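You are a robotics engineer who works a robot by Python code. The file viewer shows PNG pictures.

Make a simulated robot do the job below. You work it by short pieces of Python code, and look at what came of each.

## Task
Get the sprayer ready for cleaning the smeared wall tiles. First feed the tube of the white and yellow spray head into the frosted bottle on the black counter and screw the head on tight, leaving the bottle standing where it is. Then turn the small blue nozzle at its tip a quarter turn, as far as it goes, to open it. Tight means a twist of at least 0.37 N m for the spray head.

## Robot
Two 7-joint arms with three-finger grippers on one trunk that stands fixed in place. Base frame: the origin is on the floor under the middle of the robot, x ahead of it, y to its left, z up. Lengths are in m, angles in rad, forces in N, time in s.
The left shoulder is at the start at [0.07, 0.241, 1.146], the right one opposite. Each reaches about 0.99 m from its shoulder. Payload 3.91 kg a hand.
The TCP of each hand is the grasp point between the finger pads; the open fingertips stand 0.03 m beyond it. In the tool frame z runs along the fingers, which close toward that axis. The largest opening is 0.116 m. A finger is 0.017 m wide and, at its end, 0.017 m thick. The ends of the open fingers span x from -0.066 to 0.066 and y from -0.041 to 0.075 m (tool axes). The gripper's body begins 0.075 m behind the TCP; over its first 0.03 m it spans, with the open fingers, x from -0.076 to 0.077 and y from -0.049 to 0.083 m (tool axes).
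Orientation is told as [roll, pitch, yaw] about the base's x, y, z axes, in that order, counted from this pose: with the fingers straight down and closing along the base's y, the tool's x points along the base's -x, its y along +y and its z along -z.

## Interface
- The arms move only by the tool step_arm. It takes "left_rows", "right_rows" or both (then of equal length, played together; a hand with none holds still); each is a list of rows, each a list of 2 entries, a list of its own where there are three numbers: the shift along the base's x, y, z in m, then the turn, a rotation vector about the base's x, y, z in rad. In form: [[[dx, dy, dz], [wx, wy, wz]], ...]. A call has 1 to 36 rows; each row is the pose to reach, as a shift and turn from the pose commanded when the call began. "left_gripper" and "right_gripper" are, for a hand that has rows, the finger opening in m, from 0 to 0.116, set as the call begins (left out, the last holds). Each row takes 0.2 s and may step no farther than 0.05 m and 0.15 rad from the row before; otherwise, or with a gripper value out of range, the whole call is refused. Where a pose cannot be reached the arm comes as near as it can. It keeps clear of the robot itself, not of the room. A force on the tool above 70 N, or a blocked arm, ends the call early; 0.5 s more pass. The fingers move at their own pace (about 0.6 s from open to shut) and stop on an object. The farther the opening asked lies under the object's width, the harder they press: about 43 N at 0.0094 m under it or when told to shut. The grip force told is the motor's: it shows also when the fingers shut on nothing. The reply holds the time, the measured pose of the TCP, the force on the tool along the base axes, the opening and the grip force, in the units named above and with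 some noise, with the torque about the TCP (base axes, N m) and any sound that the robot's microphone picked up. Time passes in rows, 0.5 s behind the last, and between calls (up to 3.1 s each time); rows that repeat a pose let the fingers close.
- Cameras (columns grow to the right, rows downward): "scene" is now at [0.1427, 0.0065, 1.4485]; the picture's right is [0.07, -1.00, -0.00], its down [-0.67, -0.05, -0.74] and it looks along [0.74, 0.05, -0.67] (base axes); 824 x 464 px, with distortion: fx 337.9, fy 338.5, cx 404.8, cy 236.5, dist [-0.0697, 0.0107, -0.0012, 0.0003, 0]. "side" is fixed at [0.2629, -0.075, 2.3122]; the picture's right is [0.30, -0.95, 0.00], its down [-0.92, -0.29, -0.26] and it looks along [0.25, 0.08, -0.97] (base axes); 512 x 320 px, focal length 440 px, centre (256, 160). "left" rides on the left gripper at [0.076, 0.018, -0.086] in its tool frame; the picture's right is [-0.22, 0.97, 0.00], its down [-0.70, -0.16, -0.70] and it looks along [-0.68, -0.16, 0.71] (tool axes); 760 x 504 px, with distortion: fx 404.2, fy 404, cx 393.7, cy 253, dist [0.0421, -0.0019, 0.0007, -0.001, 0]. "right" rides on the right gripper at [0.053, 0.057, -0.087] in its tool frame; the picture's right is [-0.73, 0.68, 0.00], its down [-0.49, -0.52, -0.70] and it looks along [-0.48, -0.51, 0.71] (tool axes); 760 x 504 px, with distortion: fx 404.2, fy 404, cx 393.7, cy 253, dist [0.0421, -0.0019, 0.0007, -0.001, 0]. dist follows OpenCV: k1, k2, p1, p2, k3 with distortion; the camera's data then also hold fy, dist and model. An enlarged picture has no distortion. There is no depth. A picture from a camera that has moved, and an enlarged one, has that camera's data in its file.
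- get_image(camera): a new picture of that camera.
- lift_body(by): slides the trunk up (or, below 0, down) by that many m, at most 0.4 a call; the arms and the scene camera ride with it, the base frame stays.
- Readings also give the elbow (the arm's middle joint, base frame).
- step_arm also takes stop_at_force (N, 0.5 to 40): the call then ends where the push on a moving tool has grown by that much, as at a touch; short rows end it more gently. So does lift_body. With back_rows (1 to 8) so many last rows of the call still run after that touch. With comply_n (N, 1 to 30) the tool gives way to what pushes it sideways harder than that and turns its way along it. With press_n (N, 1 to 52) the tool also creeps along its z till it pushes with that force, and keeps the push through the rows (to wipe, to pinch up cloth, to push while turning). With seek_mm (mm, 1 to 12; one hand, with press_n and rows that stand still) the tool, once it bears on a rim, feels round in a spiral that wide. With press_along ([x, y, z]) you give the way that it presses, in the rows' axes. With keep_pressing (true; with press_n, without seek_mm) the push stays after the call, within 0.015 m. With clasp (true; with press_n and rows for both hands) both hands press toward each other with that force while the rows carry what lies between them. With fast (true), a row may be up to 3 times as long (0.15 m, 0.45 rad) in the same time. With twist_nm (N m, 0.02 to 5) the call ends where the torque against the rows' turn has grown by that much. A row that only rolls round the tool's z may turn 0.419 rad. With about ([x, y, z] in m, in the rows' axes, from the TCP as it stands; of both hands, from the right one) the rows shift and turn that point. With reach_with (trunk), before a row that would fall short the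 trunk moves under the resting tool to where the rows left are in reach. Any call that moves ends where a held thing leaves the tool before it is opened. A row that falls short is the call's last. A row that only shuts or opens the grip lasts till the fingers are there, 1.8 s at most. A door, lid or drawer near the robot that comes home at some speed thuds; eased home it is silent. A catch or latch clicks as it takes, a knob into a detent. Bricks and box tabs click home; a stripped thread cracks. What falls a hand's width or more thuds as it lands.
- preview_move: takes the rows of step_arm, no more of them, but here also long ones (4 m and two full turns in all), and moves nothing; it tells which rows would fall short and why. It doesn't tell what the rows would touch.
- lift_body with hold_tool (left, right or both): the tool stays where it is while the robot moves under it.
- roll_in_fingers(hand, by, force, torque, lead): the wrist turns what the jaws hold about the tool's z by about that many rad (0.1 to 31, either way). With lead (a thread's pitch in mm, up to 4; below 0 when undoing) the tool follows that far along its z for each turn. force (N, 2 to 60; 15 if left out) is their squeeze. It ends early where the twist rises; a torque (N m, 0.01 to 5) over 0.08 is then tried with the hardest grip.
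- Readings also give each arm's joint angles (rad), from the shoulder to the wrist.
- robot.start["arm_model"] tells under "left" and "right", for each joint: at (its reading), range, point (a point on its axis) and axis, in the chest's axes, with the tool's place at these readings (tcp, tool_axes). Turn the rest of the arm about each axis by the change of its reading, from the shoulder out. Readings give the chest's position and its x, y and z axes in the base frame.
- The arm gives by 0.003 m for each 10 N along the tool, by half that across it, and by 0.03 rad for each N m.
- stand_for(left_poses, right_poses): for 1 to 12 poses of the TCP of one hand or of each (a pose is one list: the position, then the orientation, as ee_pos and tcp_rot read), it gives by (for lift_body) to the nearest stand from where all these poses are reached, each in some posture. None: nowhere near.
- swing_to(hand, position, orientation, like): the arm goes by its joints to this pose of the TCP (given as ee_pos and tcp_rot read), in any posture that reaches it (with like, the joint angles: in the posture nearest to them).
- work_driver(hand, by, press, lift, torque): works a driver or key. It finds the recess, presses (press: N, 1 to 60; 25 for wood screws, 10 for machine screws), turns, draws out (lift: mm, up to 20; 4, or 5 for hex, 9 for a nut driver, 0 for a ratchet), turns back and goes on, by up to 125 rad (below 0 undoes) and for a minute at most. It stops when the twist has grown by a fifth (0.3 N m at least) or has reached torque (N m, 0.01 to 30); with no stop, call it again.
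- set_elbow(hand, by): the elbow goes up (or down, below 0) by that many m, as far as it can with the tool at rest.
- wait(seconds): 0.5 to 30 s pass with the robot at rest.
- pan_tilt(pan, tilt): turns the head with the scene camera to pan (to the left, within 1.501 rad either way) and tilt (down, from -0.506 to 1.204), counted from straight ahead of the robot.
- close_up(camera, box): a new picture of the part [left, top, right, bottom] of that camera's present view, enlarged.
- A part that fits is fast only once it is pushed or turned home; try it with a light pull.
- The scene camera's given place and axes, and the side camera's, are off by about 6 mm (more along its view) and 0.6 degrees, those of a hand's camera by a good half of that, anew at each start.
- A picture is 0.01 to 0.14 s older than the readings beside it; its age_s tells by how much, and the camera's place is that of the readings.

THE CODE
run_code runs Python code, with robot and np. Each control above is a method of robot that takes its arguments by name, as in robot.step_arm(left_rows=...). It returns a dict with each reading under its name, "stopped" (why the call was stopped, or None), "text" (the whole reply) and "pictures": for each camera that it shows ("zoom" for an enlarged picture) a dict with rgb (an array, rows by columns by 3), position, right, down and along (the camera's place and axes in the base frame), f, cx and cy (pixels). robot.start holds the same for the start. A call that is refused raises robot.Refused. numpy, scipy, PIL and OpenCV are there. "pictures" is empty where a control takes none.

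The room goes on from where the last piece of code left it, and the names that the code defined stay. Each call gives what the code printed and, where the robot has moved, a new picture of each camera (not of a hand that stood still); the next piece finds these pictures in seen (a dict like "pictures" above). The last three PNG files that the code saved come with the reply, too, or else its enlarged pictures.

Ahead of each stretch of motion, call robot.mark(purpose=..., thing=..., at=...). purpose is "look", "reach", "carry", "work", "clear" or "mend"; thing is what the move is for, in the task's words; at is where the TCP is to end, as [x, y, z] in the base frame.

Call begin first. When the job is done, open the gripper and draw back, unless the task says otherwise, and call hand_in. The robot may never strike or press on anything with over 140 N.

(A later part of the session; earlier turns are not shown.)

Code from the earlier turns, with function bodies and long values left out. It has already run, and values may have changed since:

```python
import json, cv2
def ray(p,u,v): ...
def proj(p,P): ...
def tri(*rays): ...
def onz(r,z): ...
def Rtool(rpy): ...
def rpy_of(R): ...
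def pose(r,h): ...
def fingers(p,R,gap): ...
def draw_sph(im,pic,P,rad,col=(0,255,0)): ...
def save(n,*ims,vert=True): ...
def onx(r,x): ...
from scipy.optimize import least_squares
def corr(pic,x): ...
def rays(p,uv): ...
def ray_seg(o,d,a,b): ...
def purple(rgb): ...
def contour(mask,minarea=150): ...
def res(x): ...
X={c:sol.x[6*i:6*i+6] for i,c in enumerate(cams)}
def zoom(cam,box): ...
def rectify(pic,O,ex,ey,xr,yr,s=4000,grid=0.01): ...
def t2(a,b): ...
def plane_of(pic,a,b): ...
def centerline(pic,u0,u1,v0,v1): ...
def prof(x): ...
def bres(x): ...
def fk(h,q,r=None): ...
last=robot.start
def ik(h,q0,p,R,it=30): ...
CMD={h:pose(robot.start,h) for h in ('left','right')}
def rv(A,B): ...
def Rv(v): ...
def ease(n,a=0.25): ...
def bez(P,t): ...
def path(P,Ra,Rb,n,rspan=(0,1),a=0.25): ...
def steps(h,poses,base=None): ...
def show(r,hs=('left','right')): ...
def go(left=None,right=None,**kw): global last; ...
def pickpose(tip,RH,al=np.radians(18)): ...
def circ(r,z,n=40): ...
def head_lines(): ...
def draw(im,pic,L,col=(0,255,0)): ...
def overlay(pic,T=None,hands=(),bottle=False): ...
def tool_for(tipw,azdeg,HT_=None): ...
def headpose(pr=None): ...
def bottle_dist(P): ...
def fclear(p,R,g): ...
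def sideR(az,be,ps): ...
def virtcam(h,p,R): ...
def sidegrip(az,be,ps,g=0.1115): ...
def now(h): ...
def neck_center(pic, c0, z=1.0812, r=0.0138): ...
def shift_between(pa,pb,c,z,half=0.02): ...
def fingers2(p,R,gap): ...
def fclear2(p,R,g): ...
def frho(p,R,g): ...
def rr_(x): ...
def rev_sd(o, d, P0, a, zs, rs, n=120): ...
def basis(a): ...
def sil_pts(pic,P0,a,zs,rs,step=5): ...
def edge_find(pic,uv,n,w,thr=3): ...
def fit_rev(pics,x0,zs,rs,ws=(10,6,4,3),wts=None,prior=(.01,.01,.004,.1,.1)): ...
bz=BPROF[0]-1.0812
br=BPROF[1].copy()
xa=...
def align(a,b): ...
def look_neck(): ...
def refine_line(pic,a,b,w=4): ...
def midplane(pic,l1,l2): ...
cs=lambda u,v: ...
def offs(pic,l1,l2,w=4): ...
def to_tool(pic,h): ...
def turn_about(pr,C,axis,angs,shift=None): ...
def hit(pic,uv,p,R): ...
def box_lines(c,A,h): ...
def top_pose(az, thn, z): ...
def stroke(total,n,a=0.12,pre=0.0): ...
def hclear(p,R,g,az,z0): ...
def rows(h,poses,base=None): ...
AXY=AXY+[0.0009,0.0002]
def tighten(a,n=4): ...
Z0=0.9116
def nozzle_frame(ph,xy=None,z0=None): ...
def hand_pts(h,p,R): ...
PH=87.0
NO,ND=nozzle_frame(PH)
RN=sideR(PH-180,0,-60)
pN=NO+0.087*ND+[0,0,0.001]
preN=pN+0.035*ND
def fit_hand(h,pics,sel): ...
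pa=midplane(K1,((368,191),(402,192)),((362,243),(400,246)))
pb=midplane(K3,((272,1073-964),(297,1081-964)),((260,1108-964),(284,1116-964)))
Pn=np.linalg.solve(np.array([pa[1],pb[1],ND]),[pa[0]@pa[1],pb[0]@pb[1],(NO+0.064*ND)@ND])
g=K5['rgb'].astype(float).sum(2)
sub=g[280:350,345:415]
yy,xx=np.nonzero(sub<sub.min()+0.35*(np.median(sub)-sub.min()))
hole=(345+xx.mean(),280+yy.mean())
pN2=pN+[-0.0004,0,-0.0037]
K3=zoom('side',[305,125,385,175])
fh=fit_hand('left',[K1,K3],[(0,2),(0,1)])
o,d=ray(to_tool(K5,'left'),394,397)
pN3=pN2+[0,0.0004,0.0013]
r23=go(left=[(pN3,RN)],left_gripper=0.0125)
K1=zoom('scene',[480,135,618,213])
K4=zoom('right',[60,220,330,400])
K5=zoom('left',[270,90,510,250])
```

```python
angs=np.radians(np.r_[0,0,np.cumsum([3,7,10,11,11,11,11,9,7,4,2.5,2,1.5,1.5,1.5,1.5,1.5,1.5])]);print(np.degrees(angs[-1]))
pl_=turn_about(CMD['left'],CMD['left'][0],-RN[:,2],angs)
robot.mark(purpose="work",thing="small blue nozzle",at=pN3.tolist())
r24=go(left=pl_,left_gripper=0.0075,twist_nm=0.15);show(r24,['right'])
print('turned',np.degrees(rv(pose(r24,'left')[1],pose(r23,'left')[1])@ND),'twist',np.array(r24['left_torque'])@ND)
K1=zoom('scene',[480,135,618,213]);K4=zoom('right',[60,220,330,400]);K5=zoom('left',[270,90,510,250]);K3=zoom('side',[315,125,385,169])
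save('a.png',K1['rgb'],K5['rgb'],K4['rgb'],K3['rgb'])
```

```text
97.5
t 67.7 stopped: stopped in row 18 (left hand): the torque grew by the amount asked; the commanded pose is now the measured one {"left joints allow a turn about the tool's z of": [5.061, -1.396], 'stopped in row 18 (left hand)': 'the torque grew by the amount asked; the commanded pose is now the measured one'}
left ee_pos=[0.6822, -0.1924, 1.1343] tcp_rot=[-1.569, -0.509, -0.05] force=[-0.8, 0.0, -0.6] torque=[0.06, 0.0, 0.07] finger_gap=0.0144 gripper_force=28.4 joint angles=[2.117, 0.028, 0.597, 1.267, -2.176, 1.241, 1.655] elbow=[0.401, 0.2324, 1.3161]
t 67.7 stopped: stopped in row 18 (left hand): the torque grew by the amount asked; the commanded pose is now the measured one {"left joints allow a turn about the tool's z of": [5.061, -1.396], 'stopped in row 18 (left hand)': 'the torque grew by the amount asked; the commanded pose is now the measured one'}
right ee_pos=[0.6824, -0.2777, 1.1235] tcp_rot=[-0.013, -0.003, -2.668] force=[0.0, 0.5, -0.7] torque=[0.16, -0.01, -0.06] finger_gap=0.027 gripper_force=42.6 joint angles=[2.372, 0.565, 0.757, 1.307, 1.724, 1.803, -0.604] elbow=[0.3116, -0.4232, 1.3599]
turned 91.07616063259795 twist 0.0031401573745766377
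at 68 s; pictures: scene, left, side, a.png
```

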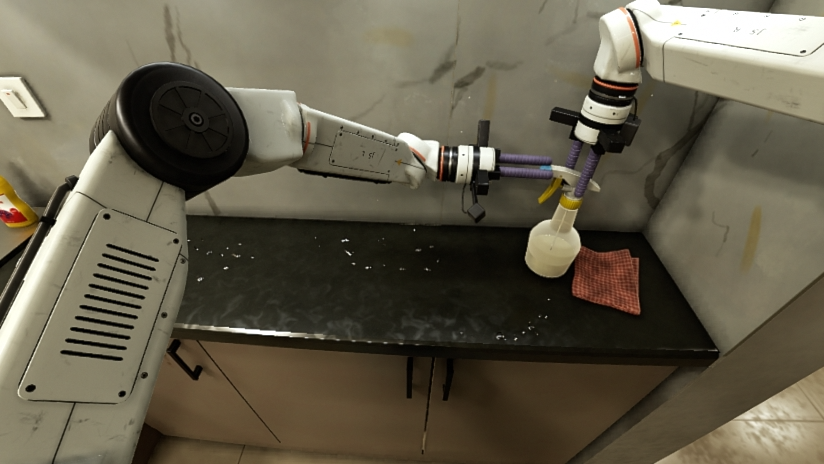

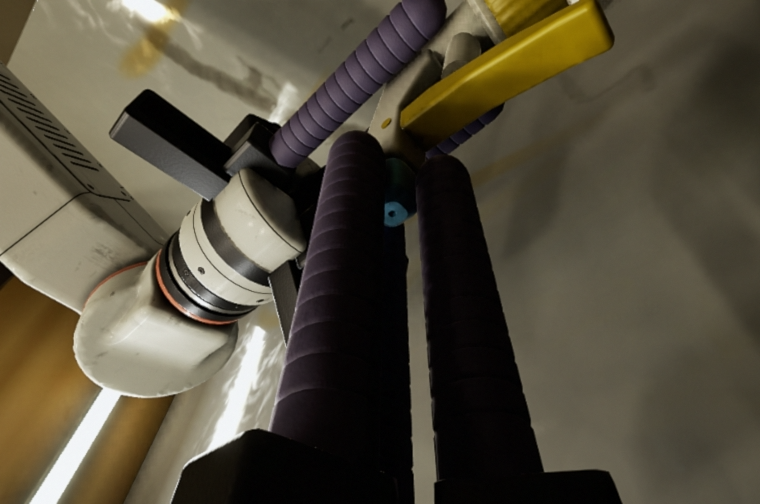

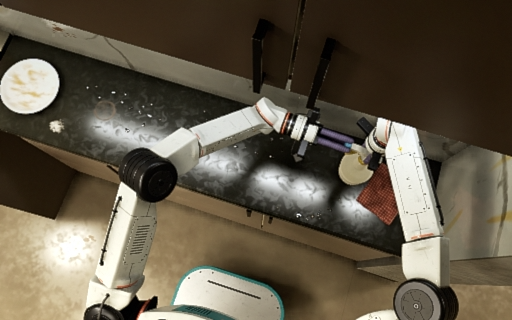

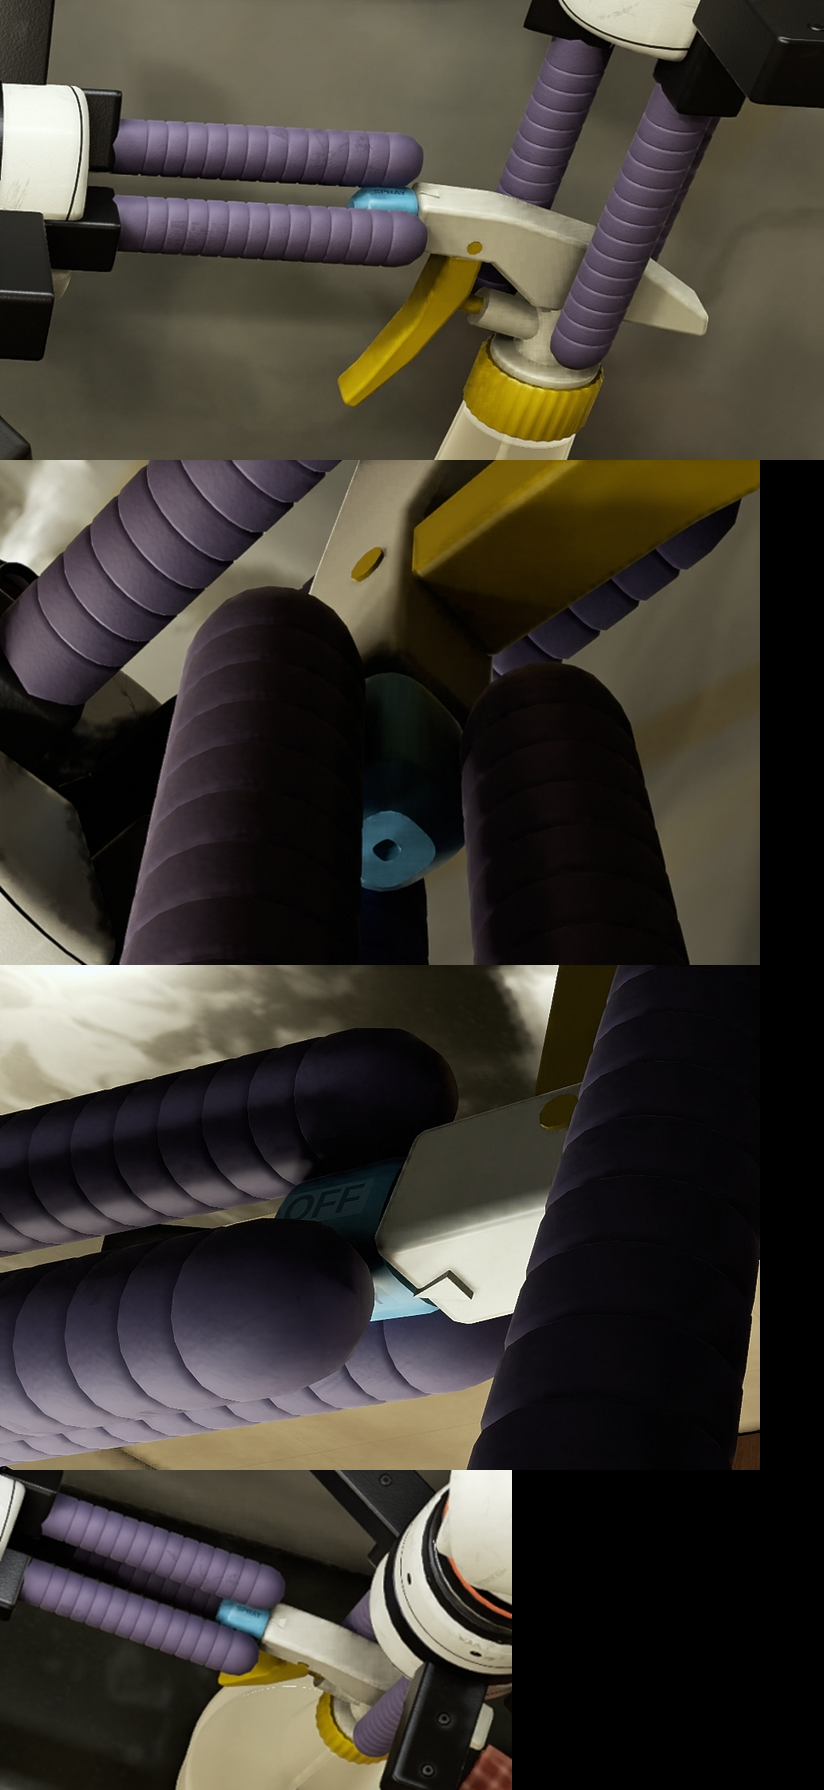

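```python
l0,QL0=CMD['left'];pm,Rm=CMD['right']
lE=l0+0.13*ND+[-0.06,0,0.01];rE=pm+[-0.06,0.01,0.15]
pl_=[(l0,QL0)]*2+path([l0,l0+0.08*ND,lE],QL0,QL0,9,a=0.4);pl_+=[pl_[-1]]
pr=[(pm,Rm)]*3+path([pm,pm+[0,0,0.09],pm+[0,0,0.14],rE],Rm,Rm,9,a=0.4)
cl=min(hclear(p,R,0.08,PH,Z0) for p,R in pr);print(cl)
pv=robot.preview_move(left_rows=rows('left',pl_),right_rows=rows('right',pr))['text'];print(pv)
if pv.startswith('every') and cl>0.007:
    robot.mark(purpose="clear",thing="small blue nozzle and spray head",at=lE.tolist())
    r25=go(left=pl_,right=pr,left_gripper=0.06,right_gripper=0.08)
    K1=zoom('scene',[495,140,633,218]);K3=zoom('side',[320,130,400,190]);K6=zoom('scene',[440,150,700,320])
    c=corr(robot.get_image(camera='left')['pictures']['left'],X['left']);u,v=proj(c,NO+0.07*ND)[0];print(u,v)
    K5=zoom('left',[u-63,max(0,v-42),u+63,max(0,v-42)+84])
    print(fit_rev([K6,K3],[*AXY,1.0822,0,0],bz[:6],br[:6])[:2],'start',xa)
    save('a.png',cv2.resize(K1['rgb'][130:460,200:640],None,fx=2,fy=2,interpolation=cv2.INTER_CUBIC),K5['rgb'],K3['rgb']);save('b.png',K6['rgb'])
```

```text
0.012994163172911213
every row is in reach
t 71.8 stopped: None {"left joints allow a turn about the tool's z of": [5.061, -1.745], "right joints allow a turn about the tool's z of": [3.84, -2.094]}
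left ee_pos=[0.6277, -0.0628, 1.1443] tcp_rot=[-1.576, -0.507, -0.046] force=[-0.4, 0.1, 0.0] torque=[0.01, -0.03, 0.0] finger_gap=0.0595 gripper_force=0.1 joint angles=[2.292, 0.307, 0.499, 1.63, -2.29, 1.318, 1.527] elbow=[0.3587, 0.3368, 1.3619]
right ee_pos=[0.6223, -0.2674, 1.2728] tcp_rot=[-0.011, -0.007, -2.669] force=[-0.1, -0.7, 0.8] torque=[-0.03, 0.01, 0.01] finger_gap=0.0794 gripper_force=0.1 joint angles=[2.611, 0.51, 0.728, 1.255, 1.702, 2.124, -0.789] elbow=[0.2575, -0.4012, 1.4225]
473.33054541985655 126.97970122845109
(array([ 0.6764, -0.2741,  1.084 , -0.0038,  0.0019]), np.float64(0.7436039837410048)) start [ 0.6753 -0.2735  1.0834  0.0025 -0.0011]
at 72 s; pictures: scene, right, left, side, a.png, b.png
```

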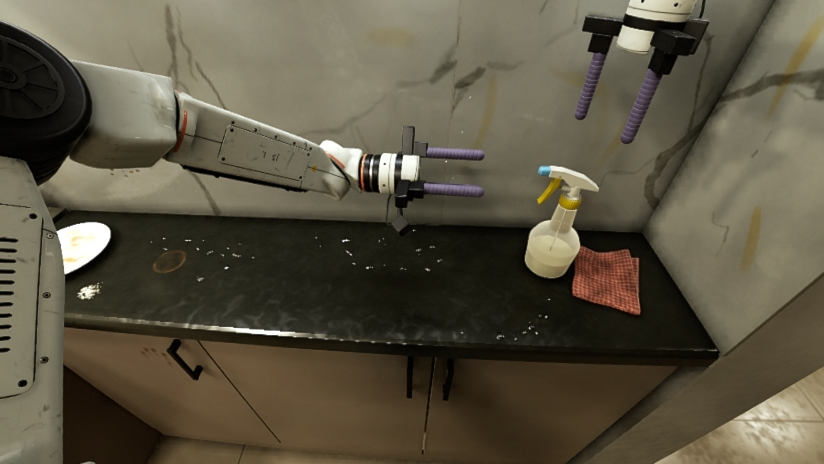

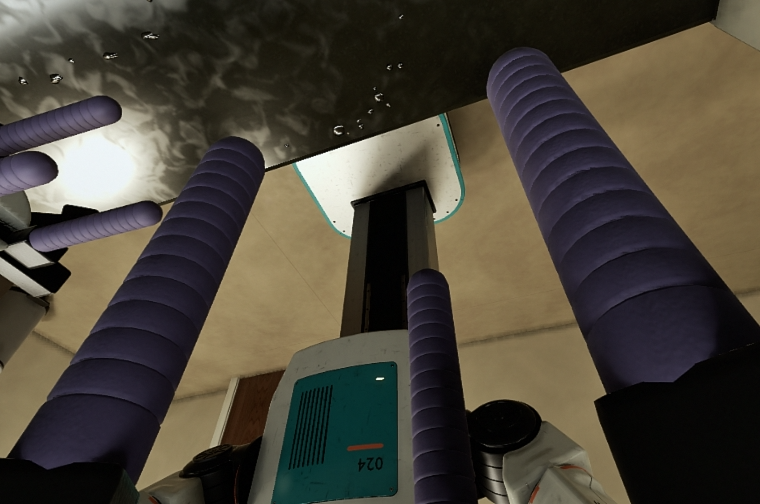

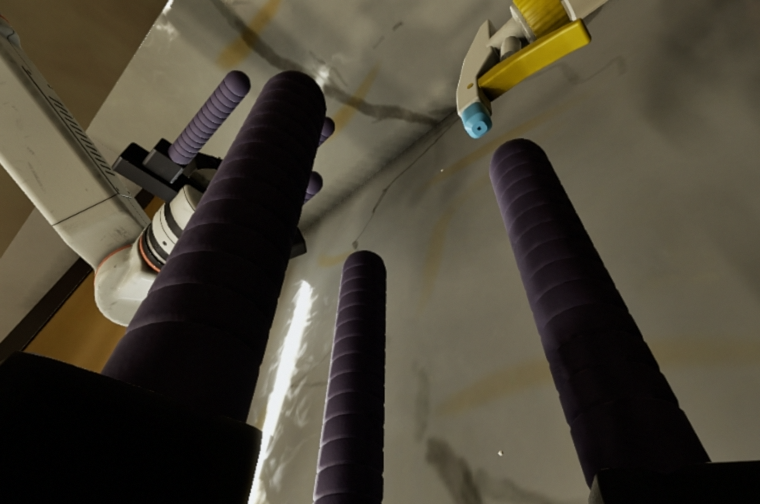

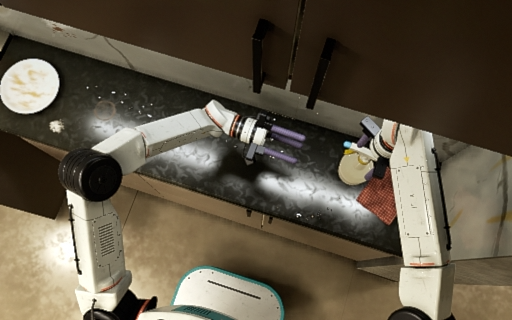

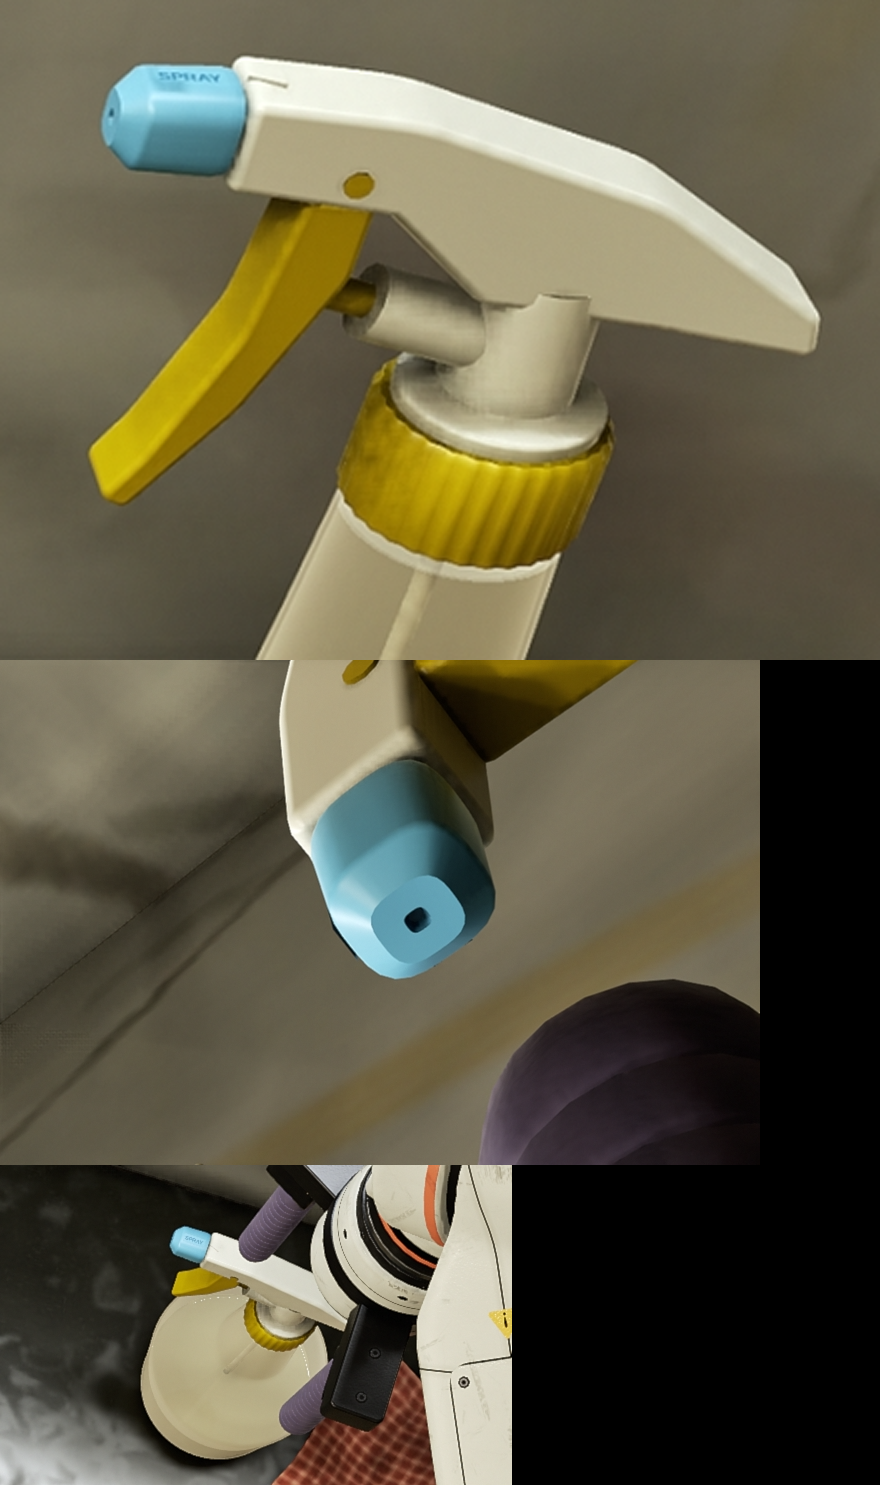

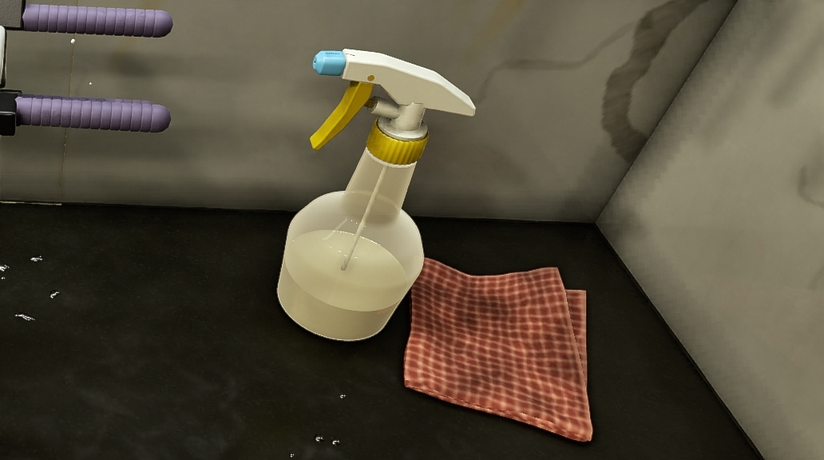

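Request:
hand_in()

```text
Handed in.
```

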